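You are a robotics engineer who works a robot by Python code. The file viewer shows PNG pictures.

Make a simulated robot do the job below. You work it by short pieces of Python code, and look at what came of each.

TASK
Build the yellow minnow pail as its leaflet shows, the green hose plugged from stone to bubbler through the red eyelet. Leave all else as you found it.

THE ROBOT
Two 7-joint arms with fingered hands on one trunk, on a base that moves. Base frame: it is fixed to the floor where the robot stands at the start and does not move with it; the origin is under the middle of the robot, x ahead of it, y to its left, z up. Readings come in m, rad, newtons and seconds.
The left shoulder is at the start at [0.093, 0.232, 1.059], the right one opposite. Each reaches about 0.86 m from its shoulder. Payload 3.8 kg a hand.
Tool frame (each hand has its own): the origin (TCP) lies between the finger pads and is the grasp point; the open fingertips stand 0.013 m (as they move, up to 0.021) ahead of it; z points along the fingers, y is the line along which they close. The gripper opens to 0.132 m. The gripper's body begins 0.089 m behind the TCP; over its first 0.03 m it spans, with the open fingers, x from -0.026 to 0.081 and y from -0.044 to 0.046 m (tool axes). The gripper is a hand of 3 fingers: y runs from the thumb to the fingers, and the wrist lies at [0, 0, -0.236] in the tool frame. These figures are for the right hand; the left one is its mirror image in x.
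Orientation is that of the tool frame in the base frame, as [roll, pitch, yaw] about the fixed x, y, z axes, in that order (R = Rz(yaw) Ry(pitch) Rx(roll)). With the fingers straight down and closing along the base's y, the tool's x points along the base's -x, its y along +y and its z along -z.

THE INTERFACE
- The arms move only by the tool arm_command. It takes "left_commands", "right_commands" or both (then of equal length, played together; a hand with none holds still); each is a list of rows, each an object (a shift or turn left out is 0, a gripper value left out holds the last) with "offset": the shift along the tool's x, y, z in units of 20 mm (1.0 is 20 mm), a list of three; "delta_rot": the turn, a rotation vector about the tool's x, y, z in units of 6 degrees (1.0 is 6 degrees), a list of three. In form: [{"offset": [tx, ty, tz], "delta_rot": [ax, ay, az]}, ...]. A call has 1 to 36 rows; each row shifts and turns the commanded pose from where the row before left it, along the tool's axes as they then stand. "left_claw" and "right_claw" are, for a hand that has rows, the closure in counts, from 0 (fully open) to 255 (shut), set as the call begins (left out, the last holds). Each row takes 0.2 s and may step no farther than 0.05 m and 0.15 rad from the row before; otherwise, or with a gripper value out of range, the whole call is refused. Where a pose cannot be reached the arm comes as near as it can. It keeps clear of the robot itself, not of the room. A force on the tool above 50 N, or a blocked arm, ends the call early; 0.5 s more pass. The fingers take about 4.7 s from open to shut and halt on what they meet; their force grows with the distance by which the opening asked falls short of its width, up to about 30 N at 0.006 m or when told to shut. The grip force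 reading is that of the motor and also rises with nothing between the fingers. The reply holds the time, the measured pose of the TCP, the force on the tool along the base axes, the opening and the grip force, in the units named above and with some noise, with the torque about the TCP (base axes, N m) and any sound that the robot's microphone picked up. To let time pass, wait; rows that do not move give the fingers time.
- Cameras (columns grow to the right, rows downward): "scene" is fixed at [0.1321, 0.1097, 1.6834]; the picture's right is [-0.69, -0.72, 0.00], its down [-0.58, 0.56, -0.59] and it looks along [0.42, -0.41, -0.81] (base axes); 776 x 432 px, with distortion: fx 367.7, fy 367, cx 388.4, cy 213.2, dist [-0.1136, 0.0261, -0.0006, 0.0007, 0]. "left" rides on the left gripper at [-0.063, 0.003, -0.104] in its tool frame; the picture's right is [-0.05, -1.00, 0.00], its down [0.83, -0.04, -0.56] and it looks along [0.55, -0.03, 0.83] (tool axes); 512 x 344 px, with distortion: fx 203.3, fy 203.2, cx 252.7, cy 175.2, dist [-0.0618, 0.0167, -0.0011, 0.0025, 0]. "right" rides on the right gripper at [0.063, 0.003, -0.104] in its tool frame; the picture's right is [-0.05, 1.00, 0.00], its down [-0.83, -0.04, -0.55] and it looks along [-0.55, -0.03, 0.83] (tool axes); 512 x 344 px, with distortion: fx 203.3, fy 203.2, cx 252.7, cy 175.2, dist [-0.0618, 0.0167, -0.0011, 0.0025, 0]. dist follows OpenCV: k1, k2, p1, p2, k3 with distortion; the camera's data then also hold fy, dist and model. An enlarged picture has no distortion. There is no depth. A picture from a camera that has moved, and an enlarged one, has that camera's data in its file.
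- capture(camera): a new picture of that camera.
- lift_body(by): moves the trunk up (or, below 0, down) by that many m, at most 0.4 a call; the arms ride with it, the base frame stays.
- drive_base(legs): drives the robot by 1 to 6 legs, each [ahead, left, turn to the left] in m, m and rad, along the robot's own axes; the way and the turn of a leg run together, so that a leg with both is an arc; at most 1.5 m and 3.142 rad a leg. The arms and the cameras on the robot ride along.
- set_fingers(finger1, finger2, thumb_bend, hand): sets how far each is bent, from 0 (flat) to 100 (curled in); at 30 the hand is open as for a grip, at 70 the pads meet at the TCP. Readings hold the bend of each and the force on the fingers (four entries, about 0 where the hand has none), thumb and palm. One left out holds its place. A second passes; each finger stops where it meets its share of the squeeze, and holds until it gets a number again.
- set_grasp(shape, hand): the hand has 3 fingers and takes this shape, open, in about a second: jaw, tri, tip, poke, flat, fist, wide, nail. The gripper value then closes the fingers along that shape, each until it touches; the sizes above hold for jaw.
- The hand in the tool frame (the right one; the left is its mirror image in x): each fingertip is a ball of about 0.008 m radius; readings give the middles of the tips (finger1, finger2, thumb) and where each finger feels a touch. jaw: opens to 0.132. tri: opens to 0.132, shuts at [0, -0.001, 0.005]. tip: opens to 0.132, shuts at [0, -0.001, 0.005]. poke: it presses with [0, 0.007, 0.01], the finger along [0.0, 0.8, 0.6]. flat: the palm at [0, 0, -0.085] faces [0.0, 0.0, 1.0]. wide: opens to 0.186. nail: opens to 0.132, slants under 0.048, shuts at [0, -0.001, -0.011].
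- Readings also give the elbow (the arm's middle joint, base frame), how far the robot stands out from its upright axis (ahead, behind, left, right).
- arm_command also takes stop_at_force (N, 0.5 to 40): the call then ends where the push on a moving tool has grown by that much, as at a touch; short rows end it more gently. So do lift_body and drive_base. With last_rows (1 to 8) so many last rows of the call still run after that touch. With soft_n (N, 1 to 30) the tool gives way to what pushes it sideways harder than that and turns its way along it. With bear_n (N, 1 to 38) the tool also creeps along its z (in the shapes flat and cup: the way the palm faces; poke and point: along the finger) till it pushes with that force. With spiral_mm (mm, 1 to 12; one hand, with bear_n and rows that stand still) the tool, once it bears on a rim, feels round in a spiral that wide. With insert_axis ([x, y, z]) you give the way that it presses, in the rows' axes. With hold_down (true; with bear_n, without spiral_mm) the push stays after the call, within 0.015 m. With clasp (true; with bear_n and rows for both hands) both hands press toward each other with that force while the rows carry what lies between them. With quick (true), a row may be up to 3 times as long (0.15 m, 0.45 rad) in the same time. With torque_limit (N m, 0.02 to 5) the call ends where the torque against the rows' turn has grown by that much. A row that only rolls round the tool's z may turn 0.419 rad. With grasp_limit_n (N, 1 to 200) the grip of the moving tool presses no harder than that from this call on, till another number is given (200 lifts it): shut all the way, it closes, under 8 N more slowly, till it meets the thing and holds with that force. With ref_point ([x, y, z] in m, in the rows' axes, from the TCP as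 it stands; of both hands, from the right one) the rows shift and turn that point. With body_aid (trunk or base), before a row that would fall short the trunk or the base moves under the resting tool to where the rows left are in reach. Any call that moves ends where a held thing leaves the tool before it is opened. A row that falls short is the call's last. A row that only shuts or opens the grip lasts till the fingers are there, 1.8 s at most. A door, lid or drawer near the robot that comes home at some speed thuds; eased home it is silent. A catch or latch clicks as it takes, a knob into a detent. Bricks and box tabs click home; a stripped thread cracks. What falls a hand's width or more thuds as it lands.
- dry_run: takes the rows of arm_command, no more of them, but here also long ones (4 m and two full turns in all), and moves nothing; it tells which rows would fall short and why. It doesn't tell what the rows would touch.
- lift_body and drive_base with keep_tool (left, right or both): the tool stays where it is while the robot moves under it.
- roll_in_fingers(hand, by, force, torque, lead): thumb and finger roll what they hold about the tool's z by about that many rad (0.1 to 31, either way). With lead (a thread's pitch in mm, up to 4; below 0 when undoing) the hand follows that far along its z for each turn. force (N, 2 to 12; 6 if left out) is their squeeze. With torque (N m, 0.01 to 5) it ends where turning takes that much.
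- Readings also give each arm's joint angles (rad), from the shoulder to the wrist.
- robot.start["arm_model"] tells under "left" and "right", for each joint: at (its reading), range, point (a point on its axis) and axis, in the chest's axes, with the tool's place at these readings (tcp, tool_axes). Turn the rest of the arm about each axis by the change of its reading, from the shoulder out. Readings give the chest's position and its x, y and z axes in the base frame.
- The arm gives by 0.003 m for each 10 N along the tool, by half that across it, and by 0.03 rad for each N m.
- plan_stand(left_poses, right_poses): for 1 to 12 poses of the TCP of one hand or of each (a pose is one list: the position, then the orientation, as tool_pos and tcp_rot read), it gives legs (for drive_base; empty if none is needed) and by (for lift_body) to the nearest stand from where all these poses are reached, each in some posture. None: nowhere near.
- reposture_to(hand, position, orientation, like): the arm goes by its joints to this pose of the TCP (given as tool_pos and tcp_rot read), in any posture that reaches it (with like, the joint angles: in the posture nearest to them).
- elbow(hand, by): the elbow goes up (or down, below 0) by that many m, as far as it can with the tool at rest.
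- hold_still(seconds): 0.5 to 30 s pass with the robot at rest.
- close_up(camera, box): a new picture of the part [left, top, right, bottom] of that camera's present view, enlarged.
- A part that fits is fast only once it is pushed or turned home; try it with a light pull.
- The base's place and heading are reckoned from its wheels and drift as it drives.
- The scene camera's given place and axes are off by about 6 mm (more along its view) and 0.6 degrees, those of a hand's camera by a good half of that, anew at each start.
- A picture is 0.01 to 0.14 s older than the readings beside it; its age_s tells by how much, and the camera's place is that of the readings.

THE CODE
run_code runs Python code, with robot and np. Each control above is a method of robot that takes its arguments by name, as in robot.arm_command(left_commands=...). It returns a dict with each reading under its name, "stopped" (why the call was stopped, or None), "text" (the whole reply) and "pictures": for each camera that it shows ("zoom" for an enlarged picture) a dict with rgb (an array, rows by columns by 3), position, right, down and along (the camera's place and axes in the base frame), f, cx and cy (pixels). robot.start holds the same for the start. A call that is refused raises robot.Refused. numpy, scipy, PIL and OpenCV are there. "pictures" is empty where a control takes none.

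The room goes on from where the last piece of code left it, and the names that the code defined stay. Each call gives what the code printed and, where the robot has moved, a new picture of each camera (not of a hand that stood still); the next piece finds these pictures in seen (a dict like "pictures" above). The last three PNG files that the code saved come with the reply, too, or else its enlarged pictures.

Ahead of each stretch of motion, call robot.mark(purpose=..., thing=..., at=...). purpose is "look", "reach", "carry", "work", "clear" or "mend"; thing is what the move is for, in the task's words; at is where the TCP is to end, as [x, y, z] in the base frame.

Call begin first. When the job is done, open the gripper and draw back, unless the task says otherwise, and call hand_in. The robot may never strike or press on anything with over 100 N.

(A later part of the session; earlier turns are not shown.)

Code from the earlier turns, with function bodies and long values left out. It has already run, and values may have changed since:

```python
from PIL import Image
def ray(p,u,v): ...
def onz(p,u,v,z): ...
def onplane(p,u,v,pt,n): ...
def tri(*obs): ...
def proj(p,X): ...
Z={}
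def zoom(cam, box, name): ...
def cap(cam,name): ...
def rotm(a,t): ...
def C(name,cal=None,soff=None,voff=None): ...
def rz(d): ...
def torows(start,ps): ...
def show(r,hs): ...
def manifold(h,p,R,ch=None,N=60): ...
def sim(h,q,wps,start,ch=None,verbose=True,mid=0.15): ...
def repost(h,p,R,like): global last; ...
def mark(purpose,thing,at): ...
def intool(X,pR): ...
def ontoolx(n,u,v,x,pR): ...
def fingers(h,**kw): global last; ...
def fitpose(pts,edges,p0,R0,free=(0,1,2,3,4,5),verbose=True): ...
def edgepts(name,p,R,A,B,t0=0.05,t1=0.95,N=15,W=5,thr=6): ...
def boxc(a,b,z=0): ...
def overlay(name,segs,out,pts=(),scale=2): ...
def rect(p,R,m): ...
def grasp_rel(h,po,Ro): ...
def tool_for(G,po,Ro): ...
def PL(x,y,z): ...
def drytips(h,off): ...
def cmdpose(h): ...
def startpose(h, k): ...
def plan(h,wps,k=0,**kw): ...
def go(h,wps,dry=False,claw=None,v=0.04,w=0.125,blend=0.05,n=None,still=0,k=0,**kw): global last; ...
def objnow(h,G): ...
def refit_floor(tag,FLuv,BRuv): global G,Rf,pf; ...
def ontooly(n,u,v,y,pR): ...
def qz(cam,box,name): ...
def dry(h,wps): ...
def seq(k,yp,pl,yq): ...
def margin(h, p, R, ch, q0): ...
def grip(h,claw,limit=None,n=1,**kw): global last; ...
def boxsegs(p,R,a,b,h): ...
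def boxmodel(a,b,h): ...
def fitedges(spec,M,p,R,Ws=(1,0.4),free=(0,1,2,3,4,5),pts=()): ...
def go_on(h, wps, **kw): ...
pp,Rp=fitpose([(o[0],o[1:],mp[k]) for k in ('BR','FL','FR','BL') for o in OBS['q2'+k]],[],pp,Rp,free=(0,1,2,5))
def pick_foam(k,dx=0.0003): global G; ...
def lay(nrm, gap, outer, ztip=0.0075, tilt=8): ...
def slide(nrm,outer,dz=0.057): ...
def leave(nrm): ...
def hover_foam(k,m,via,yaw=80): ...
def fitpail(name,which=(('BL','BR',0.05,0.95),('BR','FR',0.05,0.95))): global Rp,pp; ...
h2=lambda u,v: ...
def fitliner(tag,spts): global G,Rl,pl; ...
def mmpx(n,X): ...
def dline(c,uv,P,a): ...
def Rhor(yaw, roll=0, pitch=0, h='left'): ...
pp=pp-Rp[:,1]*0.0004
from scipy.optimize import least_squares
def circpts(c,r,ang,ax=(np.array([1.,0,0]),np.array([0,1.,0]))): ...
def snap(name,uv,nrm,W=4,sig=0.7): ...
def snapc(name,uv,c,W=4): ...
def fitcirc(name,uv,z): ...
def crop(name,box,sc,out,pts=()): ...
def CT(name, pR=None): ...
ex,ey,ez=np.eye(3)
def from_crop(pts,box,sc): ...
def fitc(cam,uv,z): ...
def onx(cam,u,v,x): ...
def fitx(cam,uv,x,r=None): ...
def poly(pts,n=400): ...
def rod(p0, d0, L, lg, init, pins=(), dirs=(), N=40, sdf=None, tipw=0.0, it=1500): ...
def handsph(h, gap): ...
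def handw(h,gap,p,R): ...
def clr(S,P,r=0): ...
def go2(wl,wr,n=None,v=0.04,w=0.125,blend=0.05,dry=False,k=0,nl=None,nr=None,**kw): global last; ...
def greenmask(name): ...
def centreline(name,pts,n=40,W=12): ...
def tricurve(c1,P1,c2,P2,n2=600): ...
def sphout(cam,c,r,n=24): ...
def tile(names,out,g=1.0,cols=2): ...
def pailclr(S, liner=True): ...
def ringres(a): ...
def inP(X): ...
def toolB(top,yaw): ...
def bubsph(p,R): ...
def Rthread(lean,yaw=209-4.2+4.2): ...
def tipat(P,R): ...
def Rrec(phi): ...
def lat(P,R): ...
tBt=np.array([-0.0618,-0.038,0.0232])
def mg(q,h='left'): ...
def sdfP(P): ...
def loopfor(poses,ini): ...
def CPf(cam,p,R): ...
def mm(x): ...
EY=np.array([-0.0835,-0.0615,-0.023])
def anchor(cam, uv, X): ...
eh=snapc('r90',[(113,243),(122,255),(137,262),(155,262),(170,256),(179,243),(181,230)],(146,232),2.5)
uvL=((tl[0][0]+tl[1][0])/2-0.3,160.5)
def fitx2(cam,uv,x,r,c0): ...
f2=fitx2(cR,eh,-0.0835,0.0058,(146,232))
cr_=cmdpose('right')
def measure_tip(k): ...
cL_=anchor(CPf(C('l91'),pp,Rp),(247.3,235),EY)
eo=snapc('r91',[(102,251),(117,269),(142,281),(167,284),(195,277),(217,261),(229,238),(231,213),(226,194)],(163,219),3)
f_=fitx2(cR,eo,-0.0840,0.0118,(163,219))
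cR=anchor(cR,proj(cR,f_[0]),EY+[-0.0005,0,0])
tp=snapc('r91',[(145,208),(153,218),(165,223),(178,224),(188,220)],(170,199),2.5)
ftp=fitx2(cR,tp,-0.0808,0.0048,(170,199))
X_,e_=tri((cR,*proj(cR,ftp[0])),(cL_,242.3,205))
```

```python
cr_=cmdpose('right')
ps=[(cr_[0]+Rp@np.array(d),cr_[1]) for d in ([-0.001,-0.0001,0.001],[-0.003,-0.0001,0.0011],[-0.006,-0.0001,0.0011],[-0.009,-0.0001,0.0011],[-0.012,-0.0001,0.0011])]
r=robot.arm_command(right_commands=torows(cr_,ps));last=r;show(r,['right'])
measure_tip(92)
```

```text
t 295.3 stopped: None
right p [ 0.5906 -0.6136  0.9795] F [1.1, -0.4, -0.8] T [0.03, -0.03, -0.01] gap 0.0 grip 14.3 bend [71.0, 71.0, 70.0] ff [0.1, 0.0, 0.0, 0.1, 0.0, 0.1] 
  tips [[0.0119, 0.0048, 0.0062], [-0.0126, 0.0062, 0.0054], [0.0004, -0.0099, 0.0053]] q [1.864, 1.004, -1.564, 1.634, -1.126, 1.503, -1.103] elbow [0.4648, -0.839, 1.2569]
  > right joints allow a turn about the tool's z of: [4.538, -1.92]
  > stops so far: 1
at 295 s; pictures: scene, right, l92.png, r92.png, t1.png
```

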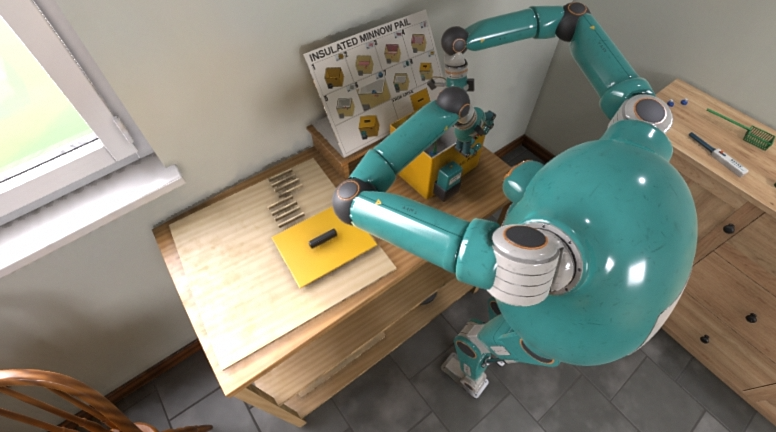

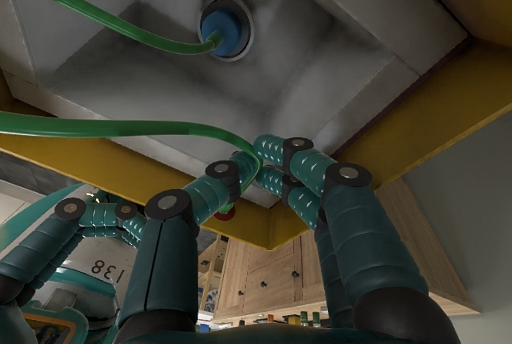

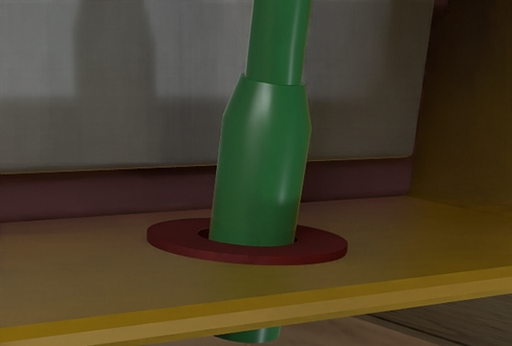

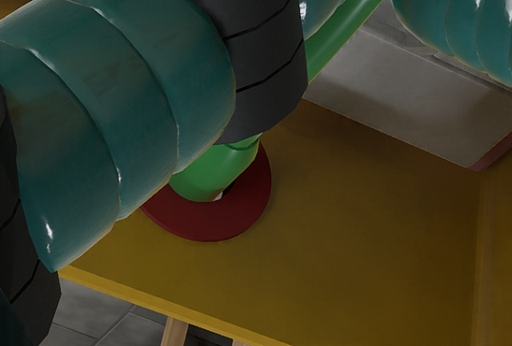

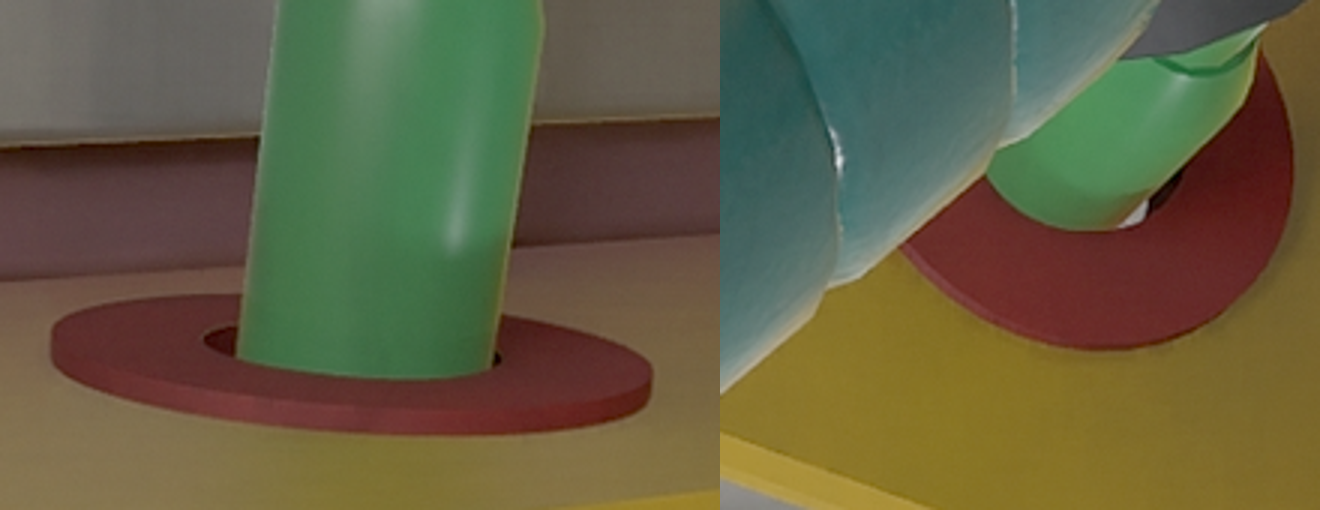

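```python
cr_=cmdpose('right');print(inP(cr_[0]),'by tip',mm(np.array([-0.0928,EY[1],EY[2]])-Rp.T@cr_[1]@tBt))
true0=PL(*(np.array([-0.0928,EY[1],EY[2]])-Rp.T@cr_[1]@tBt))
for a in (0.036,0.040,0.044):
    S=handw('right',0,true0+Rp@np.array([-a,0,-0.001]),cr_[1]);P=(S[:,:3]-pp)@Rp
    k=P[:,2]-S[:,3]<0;dw=np.hypot(P[:,0]+0.0835,np.maximum(P[:,2],0))-S[:,3]
    print(a,pailclr(S),'wall',round(1000*dw.min(),1),mm(P[np.argmin(dw)]))
r=go('right',[(cr_[0]+Rp@np.array([-0.014,0,-0.001]),cr_[1]),(cr_[0]+Rp@np.array([-0.038,0,-0.001]),cr_[1])],v=0.004,blend=0.003,stop_at_force=2.0)
zoom('left',[190,30,330,150],'l93');cap('right','R93');tile(['l93','R93'],'t1',0.65,2)
```

```text
[-19.9 -57.6 -14. ] by tip [-16.8 -59.6 -18. ]
0.036 (np.float64(2.3), array([-61., -53., -32.])) wall 10.2 [-63.9 -35.5   1.6]
0.04 (np.float64(2.3), array([-65., -53., -32.])) wall 6.2 [-67.9 -35.5   1.6]
0.044 (np.float64(2.3), array([-69., -53., -32.])) wall 2.3 [-71.9 -35.5   1.6]
t 297.9 stopped: None
right p [ 0.5528 -0.6109  0.9786] F [0.5, -0.1, 0.0] T [-0.03, -0.01, -0.02] gap 0.0 grip 13.9 bend [71.0, 71.0, 70.0] ff [0.0, 0.0, 0.0, 0.1, 0.0, 0.0] 
  tips [[0.0119, 0.0048, 0.0062], [-0.0126, 0.0062, 0.0054], [0.0004, -0.0099, 0.0053]] q [1.876, 1.058, -1.576, 1.796, -1.119, 1.459, -1.011] elbow [0.4562, -0.8506, 1.2636]
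  > right joints allow a turn about the tool's z of: [4.538, -2.094]
  > stops so far: 1
  err mm [-0.1016  1.0214 -0.8941] deg [-0.1869  0.0729 -0.0102] track [-0.1016  1.0214 -0.8941]
tile 512 346
at 298 s; pictures: scene, right, l93.png, R93.png, t1.png
```

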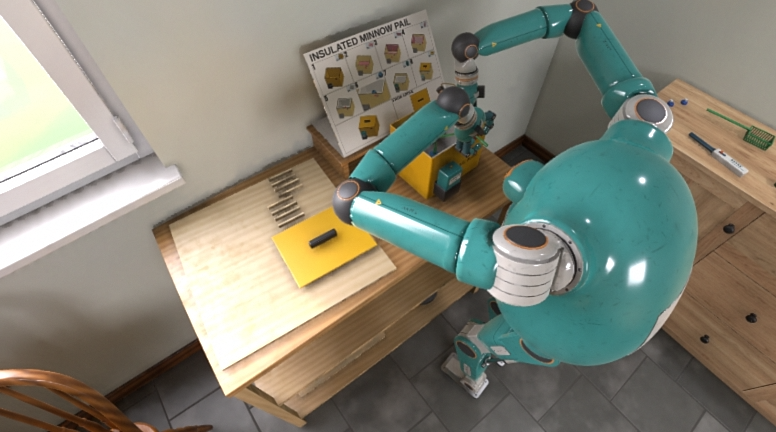

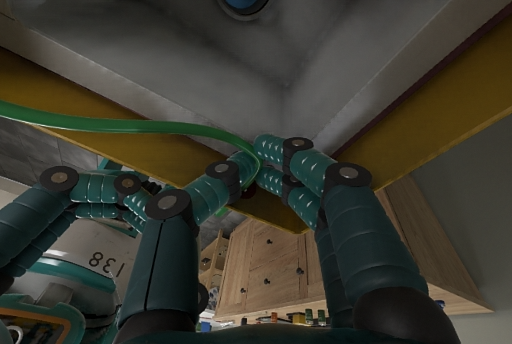

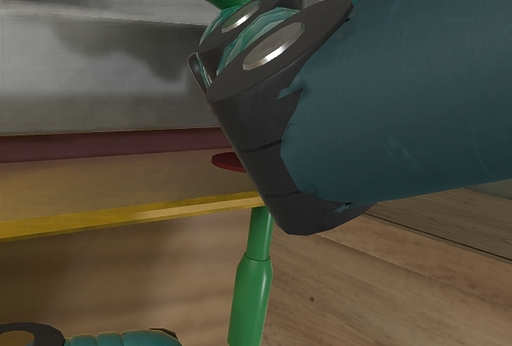

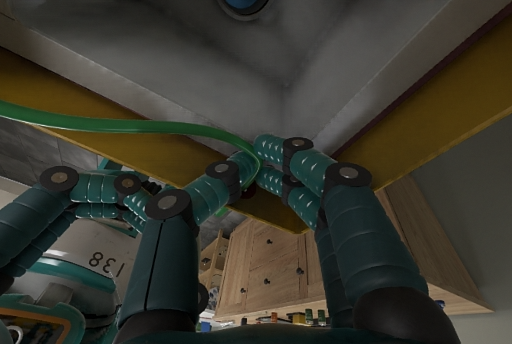

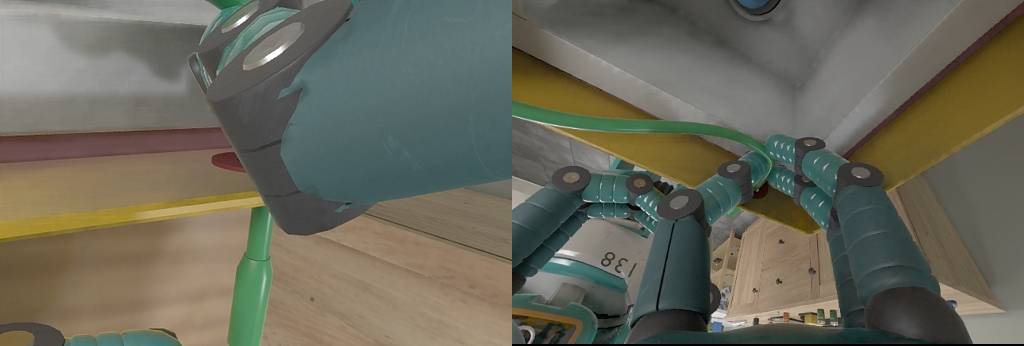

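```python
zoom('left',[216,82,302,140],'l94');zoom('right',[190,180,276,238],'r94');zoom('scene',[440,95,520,175],'s94')
tile(['l94','r94'],'t1',0.65,2)
cr_=cmdpose('right');cl_=cmdpose('left')
B=handw('right',0,*cr_)
for phi in (32,38,42,46):
    RL_=Rrec(phi);rc=lat([-0.1135,-0.0615,-0.026],RL_);A=handw('left',0.02,*rc)
    D=np.linalg.norm(A[:,None,:3]-B[None,:,:3],axis=2)-A[:,3:4]-B[None,:,3];i,j=np.unravel_index(D.argmin(),D.shape)
    print(phi,round(1000*D.min(),1),mm(handsph('left',0.02)[i]),mm(handsph('right',0)[j]),pailclr(A))
```

```text
tile 512 346
32 -10.9 [ -74.   -8. -122.   12.] [ 18. -36. -95.  11.] (np.float64(3.6), array([-102.,    8.,    0.]))
38 0.9 [ -74.   -8. -122.   12.] [ 18. -36. -95.  11.] (np.float64(3.6), array([-102.,   10.,   -7.]))
42 8.5 [ -70.   -8. -108.   12.] [ 18. -36. -95.  11.] (np.float64(3.6), array([-102.,   16.,   -3.]))
46 9.3 [-18. -18. -95.  11.] [  0.  -44.  -43.   10.5] (np.float64(0.6), array([-96.,  29.,   8.]))
at 298 s; pictures: scene, r94.png, s94.png, t1.png
```

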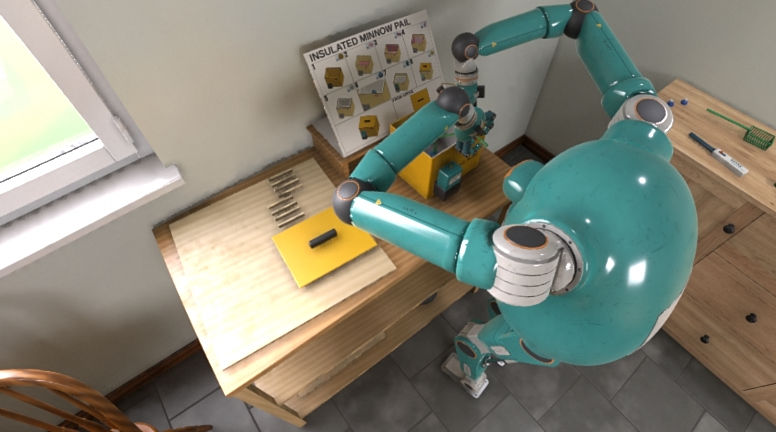

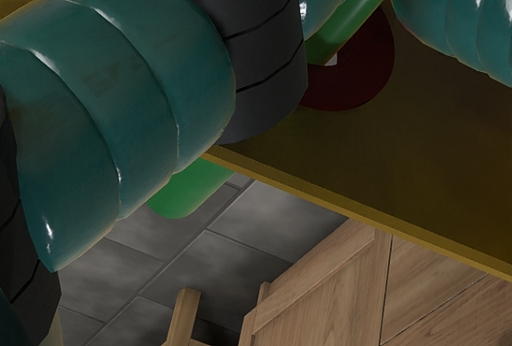

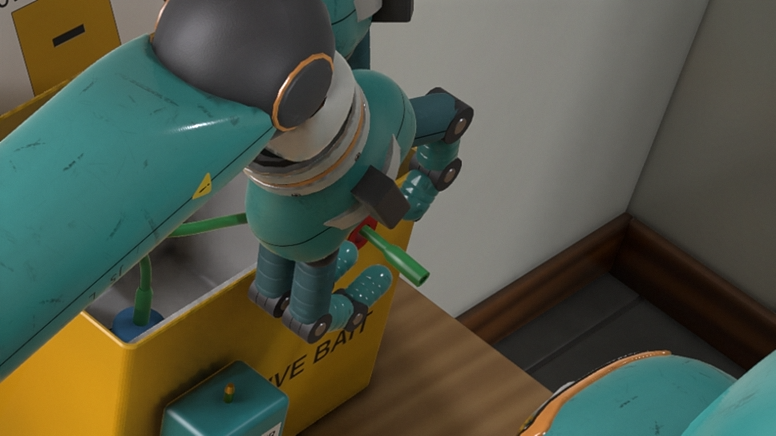

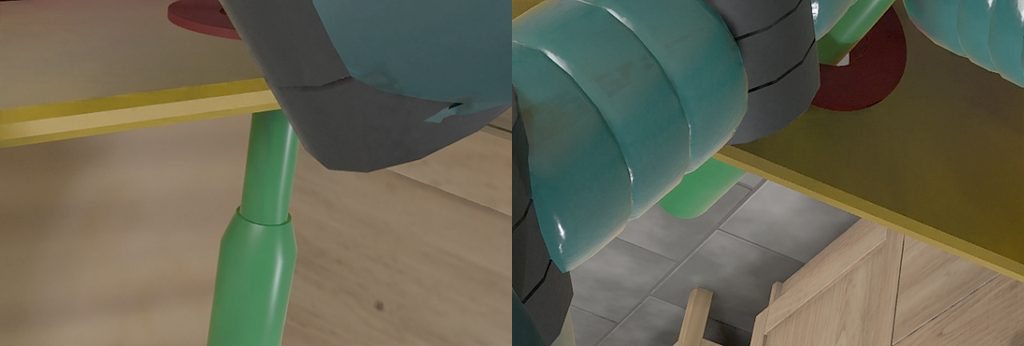

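```python
zoom('left',[216,105,302,163],'l94b')
cL94=CPf(C('l94'),pp,Rp);sh=cL_['position']-CPf(C('l91'),pp,Rp)['position'];print(mm(sh),mm(cL94['position']-CPf(C('l91'),pp,Rp)['position']))
cL94['position']=cL_['position'];cL94b=CPf(C('l94b'),pp,Rp);cL94b['position']=cL_['position']
cS=CPf(C('s94'),pp,Rp)
cR=CPf(C('r94'),pp,Rp)
eo=snapc('r94',[(305,107),(330,111),(355,107),(378,92),(392,68),(395,42),(386,14)],(318,38),3)
f_=fitx2(cR,eo,-0.0840,0.0118,(318,38));print(f_);cR=anchor(cR,proj(cR,f_[0]),EY+[-0.0005,0,0])
tp=snapc('r94',[(149,205),(157,213),(168,218),(180,218),(190,213)],(174,194),2.5)
ftp=fitx2(cR,tp,-0.131,0.0048,(174,194));print(mm(ftp[0]),ftp[1])
Xt,e_=tri((cR,*proj(cR,ftp[0])),(cS,422,279));print('tip R+S',mm(Xt),e_)
print('eyelet in scene',mm(onx(CPf(C('s81'),pp,Rp),404,184,-0.0884)))
crop('s94',(330,200,450,300),7,'c1')
```

```text
[ 2.1 -0.8  0.2] [0. 0. 0.]
(array([-0.084 , -0.0603, -0.0219]), array([ 0.16,  0.08, -0.04, -0.18, -0.06,  0.05,  0.18]))
[-131.   -60.8  -23.3] [-0.02  0.01  0.02 -0.01 -0.  ]
tip R+S [-132.1  -60.8  -24.2] [0.0003, 0.0003]
eyelet in scene [-88.4 -61.3 -23.2]
at 298 s; pictures: l94b.png, c1.png
```

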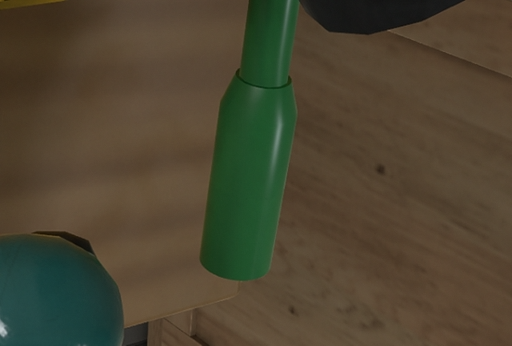

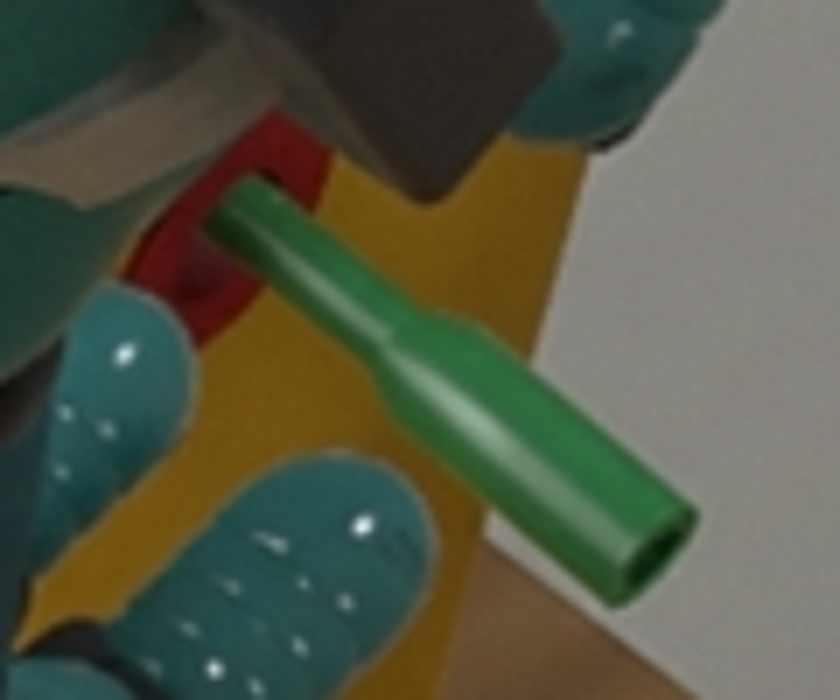

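```python
offR=Rp@np.array([0.0015,-0.0013,-0.0018])
camT=CPf(CT('l91',cl_),pp,Rp);camA=anchor(camT,(247.3,235),EY)
e1=snapc('l91',[(147,231),(347,244)],(247,237),2.5);d0=ray(camA,*e1[0])[1];d1=ray(camA,*e1[1])[1]
dist=0.0118/np.sin(np.arccos(d0@d1)/2);print('eyelet distance by size',dist,'by kinematics',np.linalg.norm(EY-camA['position']))
offL=Rp@(camA['position']-camT['position']);print('offL',mm(Rp.T@offL))
c=CPf(CT('l94b',(cl_[0]+offL,cl_[1])),pp,Rp)
print(mm(tri((c,235.5,261),(cR,*proj(cR,ftp[0])))[0]),mm(onplane(c,235.5,261,Xt,np.array([0,0.6,0.8]))),mm(onplane(c,264,80,Xt+[0,0,0.002],np.array([0,0.6,0.8]))))
pin=cr_[0]+offR+cr_[1]@np.array([-0.004,-0.002,0.0055])
def rtw(a,yaw,roll,lean):
    M=rotm(Rp[:,0],np.radians(roll))@rotm(Rp[:,1],np.radians(lean))@rz(yaw)
    return (pin-a*Rp[:,0]+M@(cr_[0]+offR-pin),M@cr_[1])
res=[]
for a in (0,0.002,0.004,0.006):
  for yaw in (0,-6,-12):
    for roll in (0,3,6,9):
      for lean in (0,5):
        B=handw('right',0.01,*rtw(a,yaw,roll,lean));cb=pailclr(B)[0]
        for phi in (38,41,44):
            RL_=rotm(Rp[:,1],np.radians(lean-4))@Rrec(phi);rc=lat([-0.1125-a,-0.061,-0.023],RL_);A=handw('left',0.02,*rc)
            hh=1000*clr(A,B);ca=pailclr(A)[0];res.append((min(hh*0.4,cb,ca),a,yaw,roll,lean,phi,round(hh,1),cb,ca))
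res.sort(reverse=True)
for x in res[:12]: print([float(v) for v in x])
```

```text
eyelet distance by size 0.1496008491055996 by kinematics 0.1476435624513681
offL [ 1.8  0.4 -0.7]
[-131.8  -60.9  -23.9] [-131.8  -60.8  -24.2] [-106.4  -61.5  -21.7]
[4.0, 0.002, 0.0, 0.0, 5.0, 44.0, 10.0, 4.0, 4.3]
[3.9, 0.004, 0.0, 0.0, 5.0, 44.0, 10.0, 3.9, 6.3]
[3.6765502502636043, 0.004, -6.0, 0.0, 0.0, 44.0, 9.2, 4.0, 6.2]
[3.6765502502635656, 0.002, -6.0, 0.0, 0.0, 44.0, 9.2, 4.0, 4.2]
[3.421505180369287, 0.004, -6.0, 0.0, 5.0, 44.0, 8.6, 3.6, 6.3]
[3.4215051803692678, 0.006, -6.0, 0.0, 5.0, 44.0, 8.6, 3.6, 7.8]
[3.421505180369248, 0.002, -6.0, 0.0, 5.0, 44.0, 8.6, 3.6, 4.3]
[3.234020612004782, 0.002, 0.0, 0.0, 0.0, 44.0, 8.1, 4.0, 4.2]
[3.1, 0.002, 0.0, 3.0, 0.0, 44.0, 13.2, 3.1, 4.2]
[3.1, 0.002, 0.0, 3.0, 0.0, 41.0, 8.2, 3.1, 4.4]
[2.8, 0.006, -6.0, 0.0, 0.0, 44.0, 9.2, 2.8, 8.2]
[2.7, 0.006, -12.0, 0.0, 0.0, 44.0, 8.5, 2.7, 8.2]
at 298 s; pictures: none, as the robot has not moved
```

```python
pr_,Rr_=rtw(0.003,0,2,3)
RL=rotm(Rp[:,1],np.radians(-2.5))@Rrec(44);rc=lat([-0.135+0.0192,-0.061,-0.0205],RL)
A=handw('left',0.02,*rc);B=handw('right',0.0,pr_,Rr_);print(1000*clr(A,B),pailclr(A),pailclr(B))
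mark('reach','green hose (cuff outside the eyelet)',rc[0]-offL)
r=go2([(rc[0]-offL-0.012*RL[:,2],RL)],[(pr_-offR,Rr_)],v=0.005,w=0.02,left_claw=220,stop_at_force=2.5)
cap('left','L95');zoom('left',[212,140,298,198],'l95');zoom('scene',[452,115,512,165],'s95');zoom('right',[130,170,276,268],'r95')
```

```text
11.434148322872865 (np.float64(5.6), array([-104.,    2.,  -27.])) (np.float64(4.4), array([-69., -72., -30.]))
t 300.2 stopped: None
left p [ 0.4932 -0.6048  0.979 ] F [-0.2, 0.2, 0.8] T [-0.03, 0.02, -0.03] gap 0.0177 grip 0.1 bend [70.0, 70.0, 54.0] ff [0.1, 0.0, 0.0, 0.0, 0.0, 0.0] 
  tips [[-0.0118, 0.0174, -0.0104], [0.012, 0.0171, -0.011], [-0.0001, -0.0178, -0.0114]] q [1.365, 0.557, -1.016, 1.993, -1.812, 1.061, -0.056] elbow [0.4773, -0.1394, 1.0812]
right p [ 0.5489 -0.6116  0.9802] F [0.0, -0.2, -0.2] T [0.0, -0.03, 0.01] gap 0.0 grip 14.1 bend [71.0, 71.0, 70.0] ff [0.0, 0.1, 0.1, 0.0, 0.1, 0.0] 
  tips [[0.0119, 0.0048, 0.0062], [-0.0126, 0.0062, 0.0054], [0.0004, -0.0099, 0.0053]] q [1.852, 1.066, -1.56, 1.768, -1.072, 1.47, -1.058] elbow [0.4529, -0.855, 1.2571]
  > left joints allow a turn about the tool's z of: [2.967, -3.491]
  > right joints allow a turn about the tool's z of: [4.538, -2.094]
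  > stops so far: 1
left err mm [-0.219   1.1069  1.5568] deg [ 0.3037 -0.0538 -0.0835]
right err mm [-1.1524 -0.3081  0.9919] deg [-0.0985 -0.0536 -0.0731]
at 300 s; pictures: scene, right, left, l95.png, s95.png, r95.png
```

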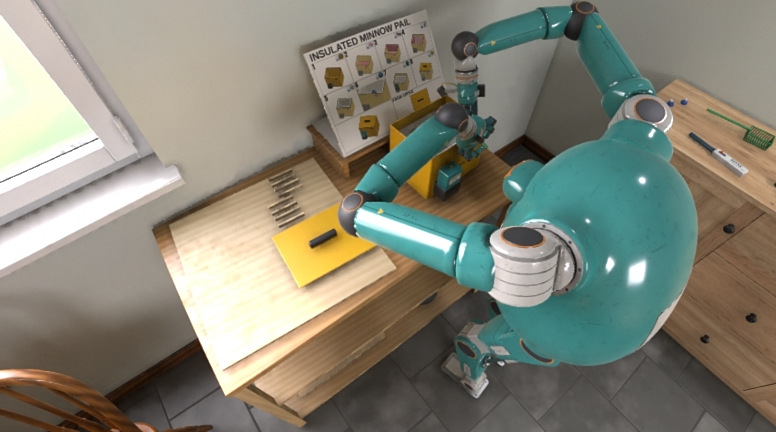

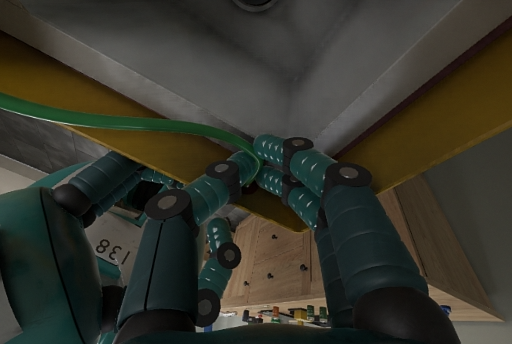

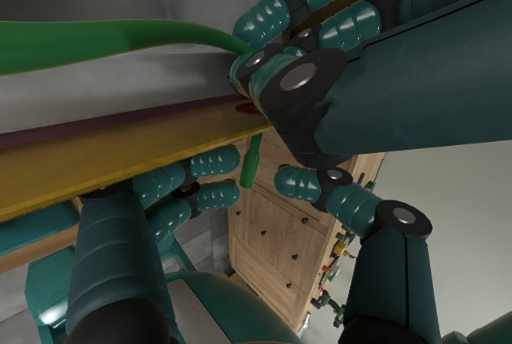

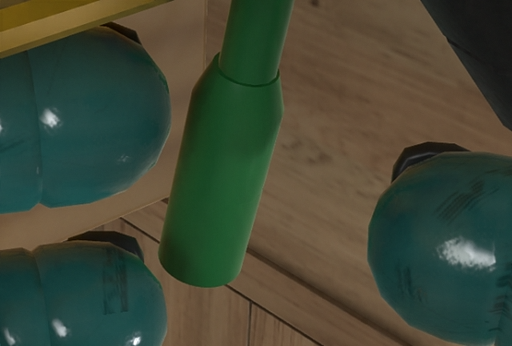

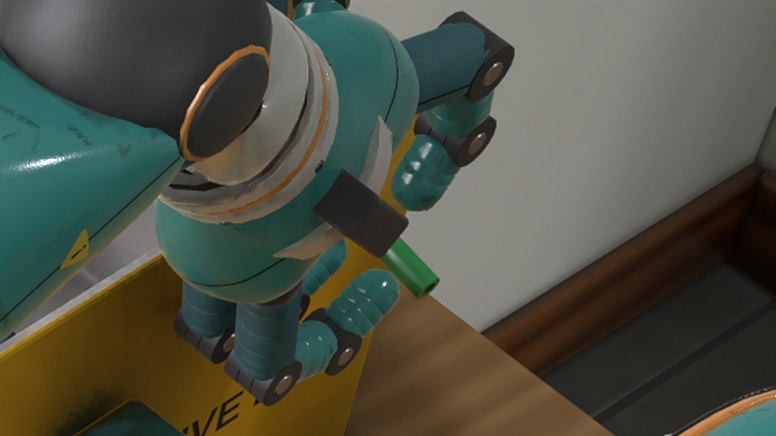

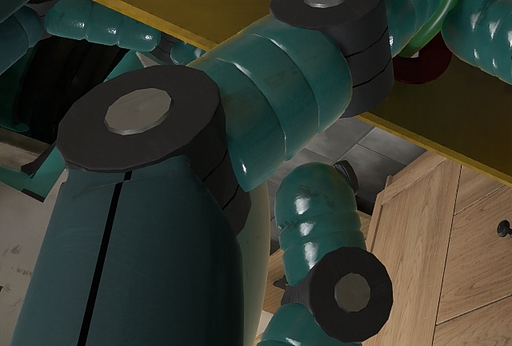

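```python
def cuff_fit(name,Lpts,Rpts,dia=None,z0=None):
    cam=CT(name)
    def edge(a,b):
        P=np.linspace(a,b,10);d=np.array(b,float)-a;d/=np.linalg.norm(d);n=np.tile([-d[1],d[0]],(10,1))
        Q=snap(name,P,n,3);D=np.array([ray(cam,*q)[1] for q in Q]);nn=np.linalg.svd(D)[2][-1];return nn,D,Q
    nL,DL,QL=edge(*Lpts);nR,DR,QR=edge(*Rpts)
    if nL@DR.mean(0)<0: nL=-nL
    if nR@DL.mean(0)<0: nR=-nR
    m=DL.mean(0)+DR.mean(0);b=nL-nR;b/=np.linalg.norm(b);m-=b*(m@b);m/=np.linalg.norm(m)
    if z0 is not None: t=(z0-cam['position'][2])/m[2];return 2*t*(m@nL)
    return cam['position']+m*(dia/2)/(m@nL)
dia=cuff_fit('l54',((211,120),(204,250)),((314,120),(299,255)),z0=-0.0077);print(dia)
print(mm(cuff_fit('l95',((187,110),(162,240)),((280,125),(246,255)),dia)))
print('prev',mm(cuff_fit('l94b',((218,125),(202,245)),((295,135),(274,255)),dia)),mm(intool(PL(-0.122,-0.0611,-0.0232),(cl_[0]+offL,cl_[1]))))
cl_=cmdpose('left');pt=(cl_[0]+offL,cl_[1])
a,e_=tri((CT('l95',pt),200,262),(C('s95'),428,289));print('tip',mm(intool(a,pt)),e_,inP(a))
a,e_=tri((CT('L95',pt),226,193),(C('s95'),377,291));print('finger2',mm(intool(a,pt)),e_)
a,e_=tri((CT('L95',pt),289,181),(C('s95'),414,187));print('thumb',mm(intool(a,pt)),e_)
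for z in (0.006,0.008,0.010): print(z,mm(onz(CT('l95'),200,262,z)),mm(onz(CT('l95'),248,68,z)))
```

```text
0.00961987111120914
[8.4 3.5 8.8]
prev [-0.6 -2.3 43.2] [ 0.3 -2.4 43.7]
tip [20.4  5.2 10.3] [0.0, 0.0] [-135.1  -58.4  -29.1]
finger2 [13.9 15.7 -8.2] [0.0006, 0.0006]
thumb [  2.1 -18.2 -10.3] [0.0008, 0.0008]
0.006 [17.2  5.1  6. ] [-7.  1.  6.]
0.008 [18.7  5.1  8. ] [-6.   0.9  8. ]
0.01 [20.1  5.1 10. ] [-5.   0.9 10. ]
at 300 s; pictures: scene
```

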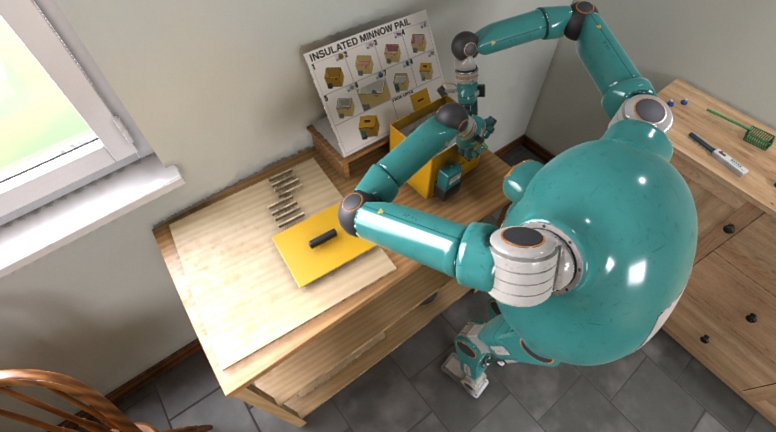

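```python
t1=cl_[0]+cl_[1]@np.array([0.0002,0.0033,0.005]);t2=cl_[0]+cl_[1]@np.array([0.0002,0.0040,0.015])
cr_=cmdpose('right');A=handw('left',0.02,t2+offL,cl_[1]);B=handw('right',0,cr_[0]+offR,cr_[1]);print(1000*clr(A,B),pailclr(A))
r=go('left',[(t1,cl_[1]),(t2,cl_[1])],v=0.004,blend=0.003,stop_at_force=2.5)
zoom('left',[212,150,298,208],'l96');zoom('scene',[452,115,512,165],'s96')
```

```text
13.93189175374091 (np.float64(5.0), array([-103.,    3.,  -31.]))
t 302.1 stopped: None
left p [ 0.4927 -0.6124  0.9641] F [-0.1, -0.4, -0.7] T [-0.03, 0.0, 0.0] gap 0.0177 grip 0.1 bend [70.0, 70.0, 54.0] ff [0.0, 0.0, 0.0, 0.0, 0.0, 0.0] 
  tips [[-0.0118, 0.0174, -0.0104], [0.012, 0.0171, -0.011], [-0.0001, -0.0178, -0.0114]] q [1.349, 0.531, -1.04, 1.97, -1.847, 1.044, -0.056] elbow [0.4758, -0.1472, 1.0745]
  > left joints allow a turn about the tool's z of: [2.967, -3.491]
  > stops so far: 1
  err mm [-1.2623  0.4154 -0.336 ] deg [ 0.2835 -0.0417  0.0186] track [-1.2623  0.4154 -0.336 ]
at 302 s; pictures: scene, left, l96.png, s96.png
```

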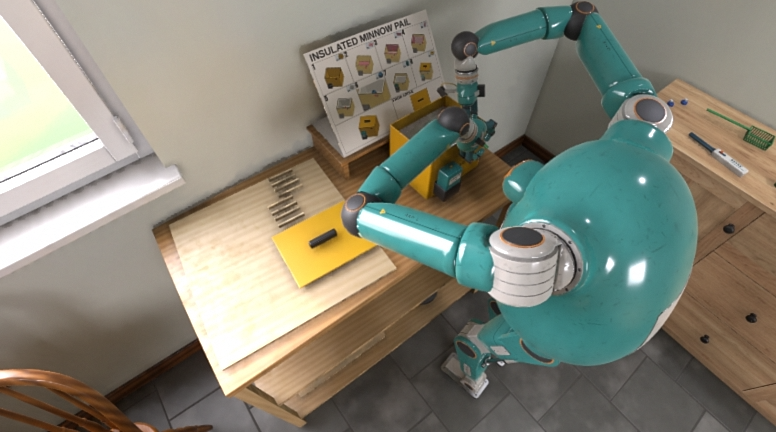

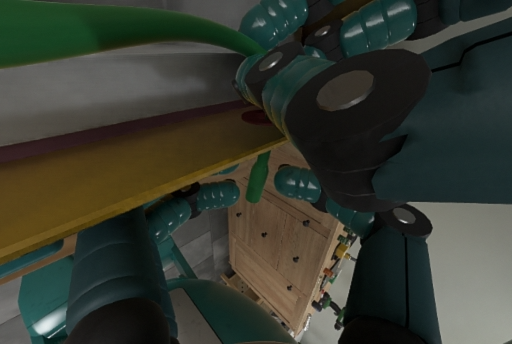

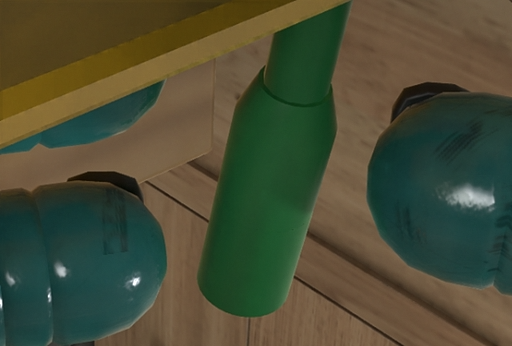

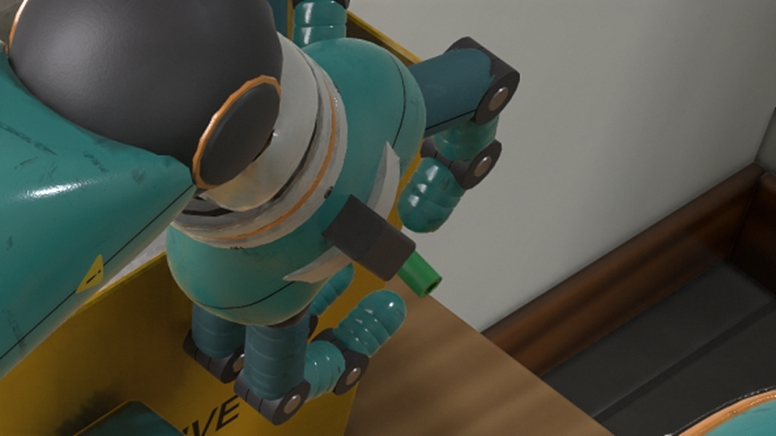

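```python
print(mm(cuff_fit('l96',((231,125),(200,265)),((333,140),(294,280)),dia)))
cl_=cmdpose('left');pt=(cl_[0]+offL,cl_[1])
a,e_=tri((CT('l96',pt),243,286),(C('s96'),432,289));print('tip',mm(intool(a,pt)),e_,inP(a))
a,e_=tri((CT('l96',pt),92,257),(C('s96'),382,313));print('finger2',mm(intool(a,pt)),e_)
a,e_=tri((CT('l96',pt),452,182),(C('s96'),421,208));print('thumb',mm(intool(a,pt)),e_)
```

```text
[ 7.4 -1.2 -6.9]
tip [20.8  0.3 -3.8] [0.0002, 0.0002] [-136.   -59.4  -29. ]
finger2 [14.1 15.7 -8.1] [0.0002, 0.0002]
thumb [  2.3 -18.1  -9.7] [0.0004, 0.0004]
at 302 s; pictures: scene
```

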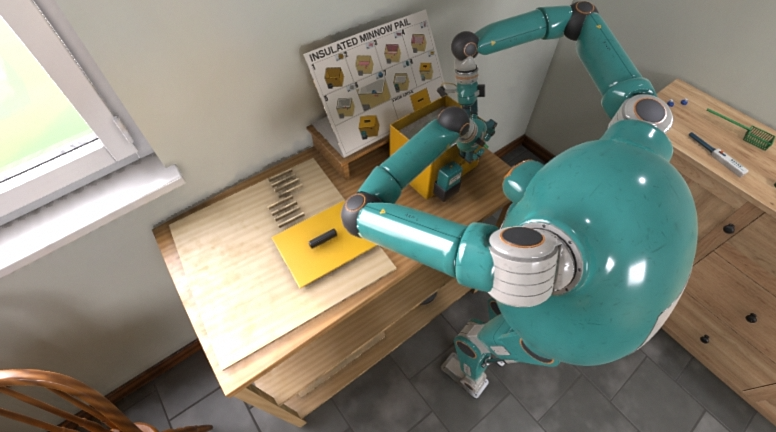

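```python
r=robot.arm_command(left_commands=[{'offset':[-0.035,0,0]},{'offset':[0,0,0]},{'offset':[0,0,0]}],left_claw=255,grasp_limit_n=8);last=r;show(r,['left'])
zoom('left',[212,150,298,208],'l97');zoom('scene',[452,115,512,165],'s97')
```

```text
t 304.2 stopped: None
left p [ 0.4952 -0.6123  0.9642] F [0.0, -0.8, -0.3] T [0.01, 0.02, 0.05] gap 0.0009 grip 8.1 bend [75.0, 74.0, 89.0] ff [1.0, 3.3, 0.0, 0.1, 6.9, 0.1] 
  tips [[-0.0115, 0.0047, -0.01], [0.0118, 0.0083, -0.0109], [-0.0001, -0.0112, -0.0119]] q [1.349, 0.531, -1.04, 1.967, -1.843, 1.044, -0.061] elbow [0.4716, -0.1464, 1.0728]
  > left_mean force: [-0.18, -0.28, -0.23]
  > left_touch: [[-0.0084, -0.0005, -0.0077], [0.0124, 0.0031, -0.0031], [-0.0008, -0.0058, -0.0056]]
  > right_mean force: [-0.08, 0.0, -0.33]
  > left joints allow a turn about the tool's z of: [2.967, -3.491]
  > stops so far: 1
at 304 s; pictures: scene, left, l97.png, s97.png
```

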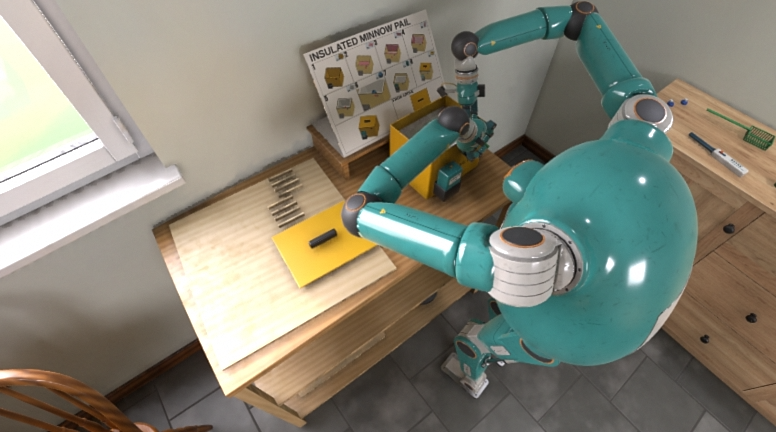

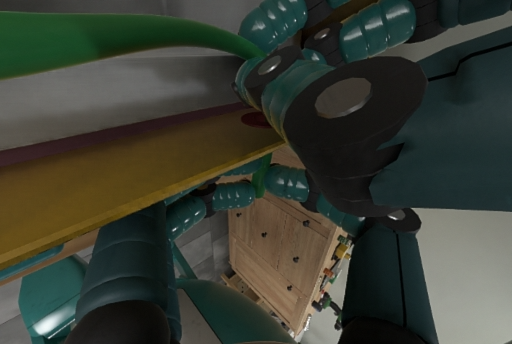

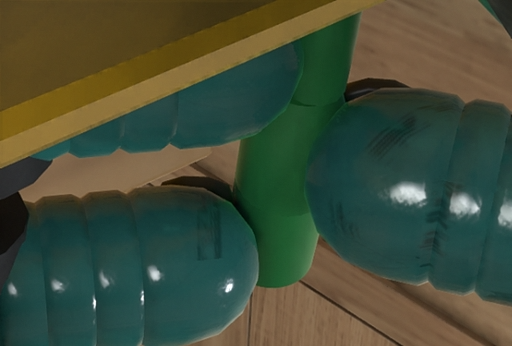

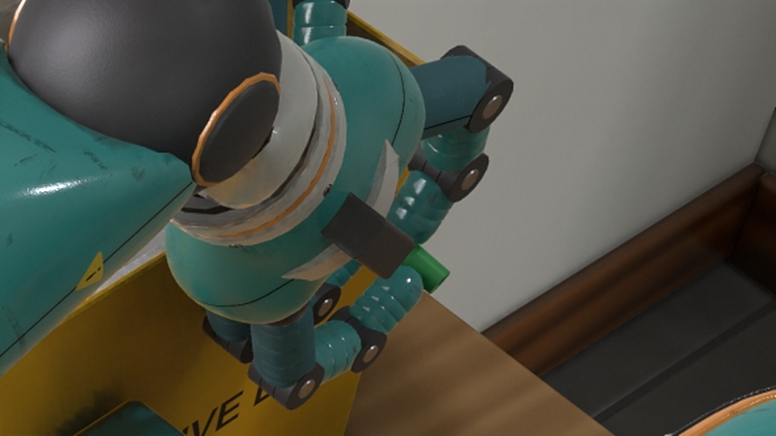

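```python
cl_=cmdpose('left');pt=(cl_[0]+offL,cl_[1])
a,e_=tri((CT('l97',pt),268,258),(C('s97'),439,282));print('tip',mm(intool(a,pt)),e_,inP(a))
a,e_=tri((CT('l97',pt),186,262),(C('s97'),398,290));print('finger2',mm(intool(a,pt)),e_)
for z in (-0.008,-0.006,-0.004): print('junction',mm(onz(CT('l97'),311,85,z)))
zoom('right',[170,180,256,238],'r97')
tile(['l97','r97'],'t1',0.55,2);crop('s97',(330,180,490,330),6,'c1')
```

```text
tip [20.2 -2.6  0.4] [0.0, 0.0] [-134.6  -64.8  -30.3]
finger2 [14.   6.6 -8.4] [0.0005, 0.0005]
junction [-6.7 -4.7 -8. ]
junction [-5.5 -4.9 -6. ]
junction [-4.4 -5.1 -4. ]
tile 512 346
at 304 s; pictures: scene, r97.png, t1.png, c1.png
```

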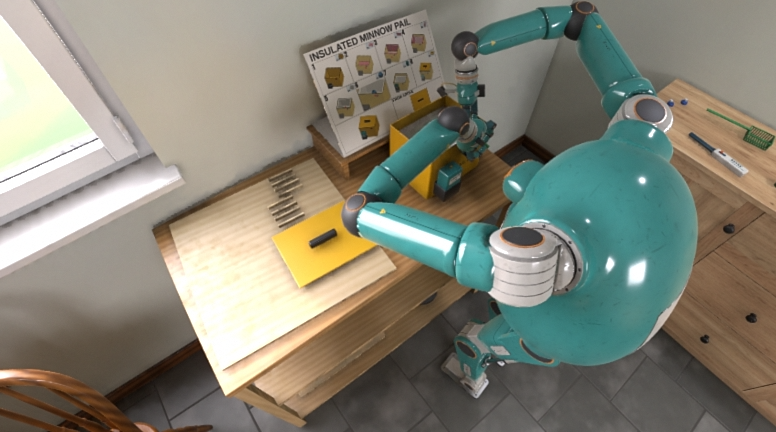

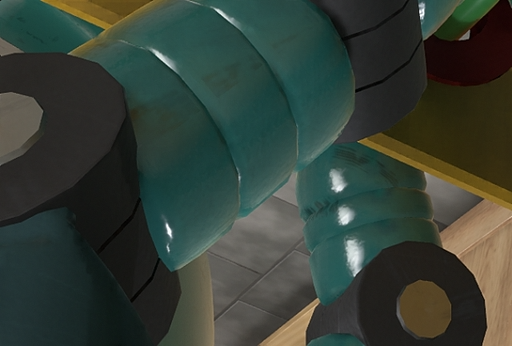

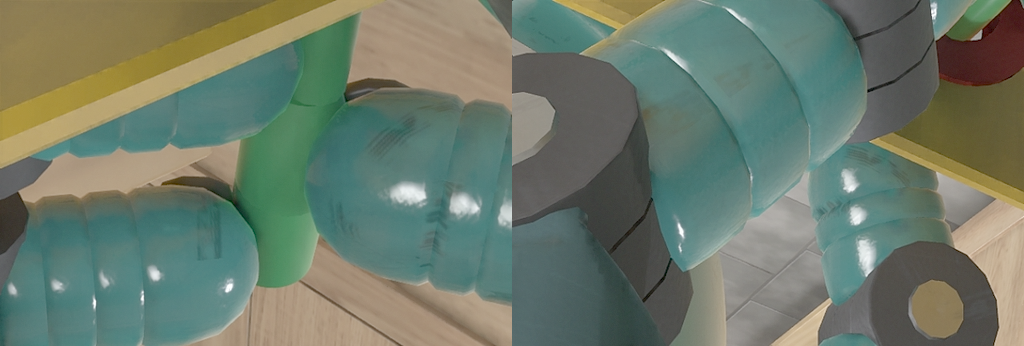

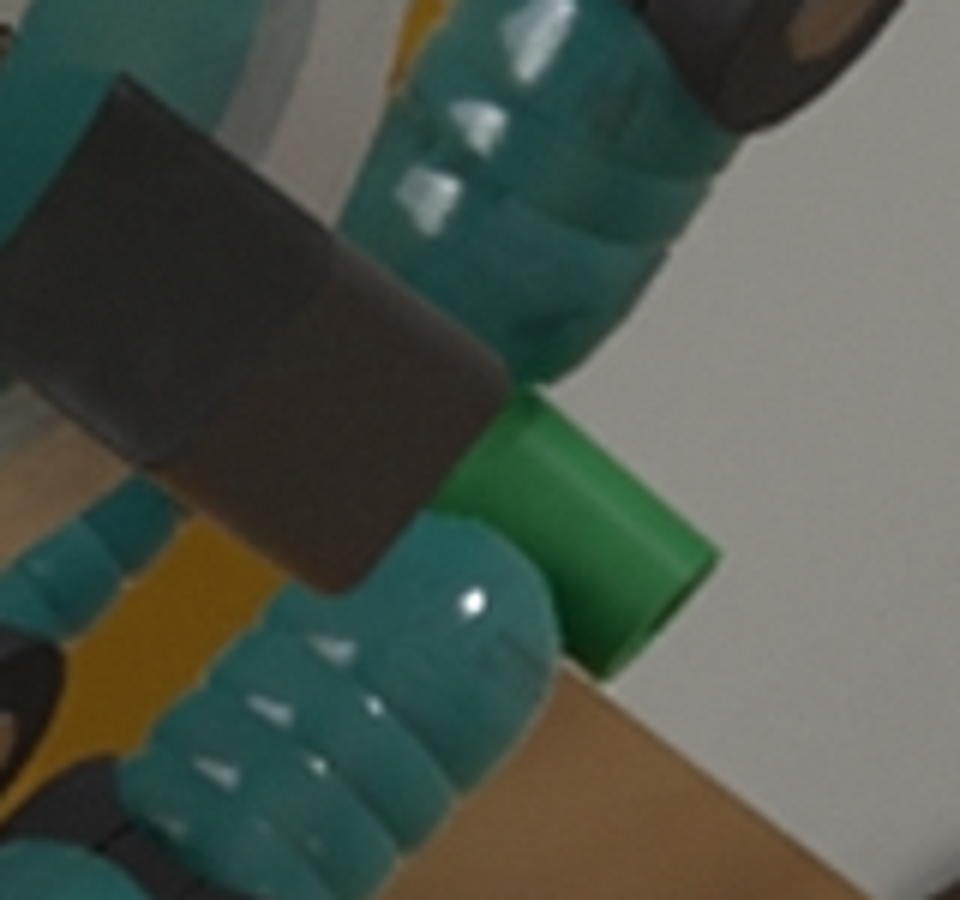

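```python
mark('mend','green hose (cuff seated deeper in the pinch)',cl_[0]+0.0033*cl_[1][:,2])
r=robot.arm_command(left_commands=[{'offset':[0,0,0]},{'offset':[0,0,0.08]},{'offset':[0,0,0.085]}],left_claw=228);last=r;show(r,['left'])
zoom('left',[212,150,298,208],'l98');zoom('scene',[452,115,512,165],'s98')
```

```text
t 305.8 stopped: None
left p [ 0.4933 -0.615   0.9629] F [0.8, -0.1, 0.7] T [0.01, -0.03, -0.01] gap 0.0137 grip 0.1 bend [71.0, 71.0, 55.0] ff [0.0, 0.1, 0.0, 0.0, 0.0, 0.0] 
  tips [[-0.0116, 0.0155, -0.0109], [0.0115, 0.0145, -0.0111], [0.0001, -0.017, -0.0128]] q [1.351, 0.522, -1.044, 1.96, -1.848, 1.042, -0.059] elbow [0.4764, -0.1501, 1.0706]
  > left joints allow a turn about the tool's z of: [2.967, -3.491]
  > stops so far: 1
at 306 s; pictures: scene, left, l98.png, s98.png
```

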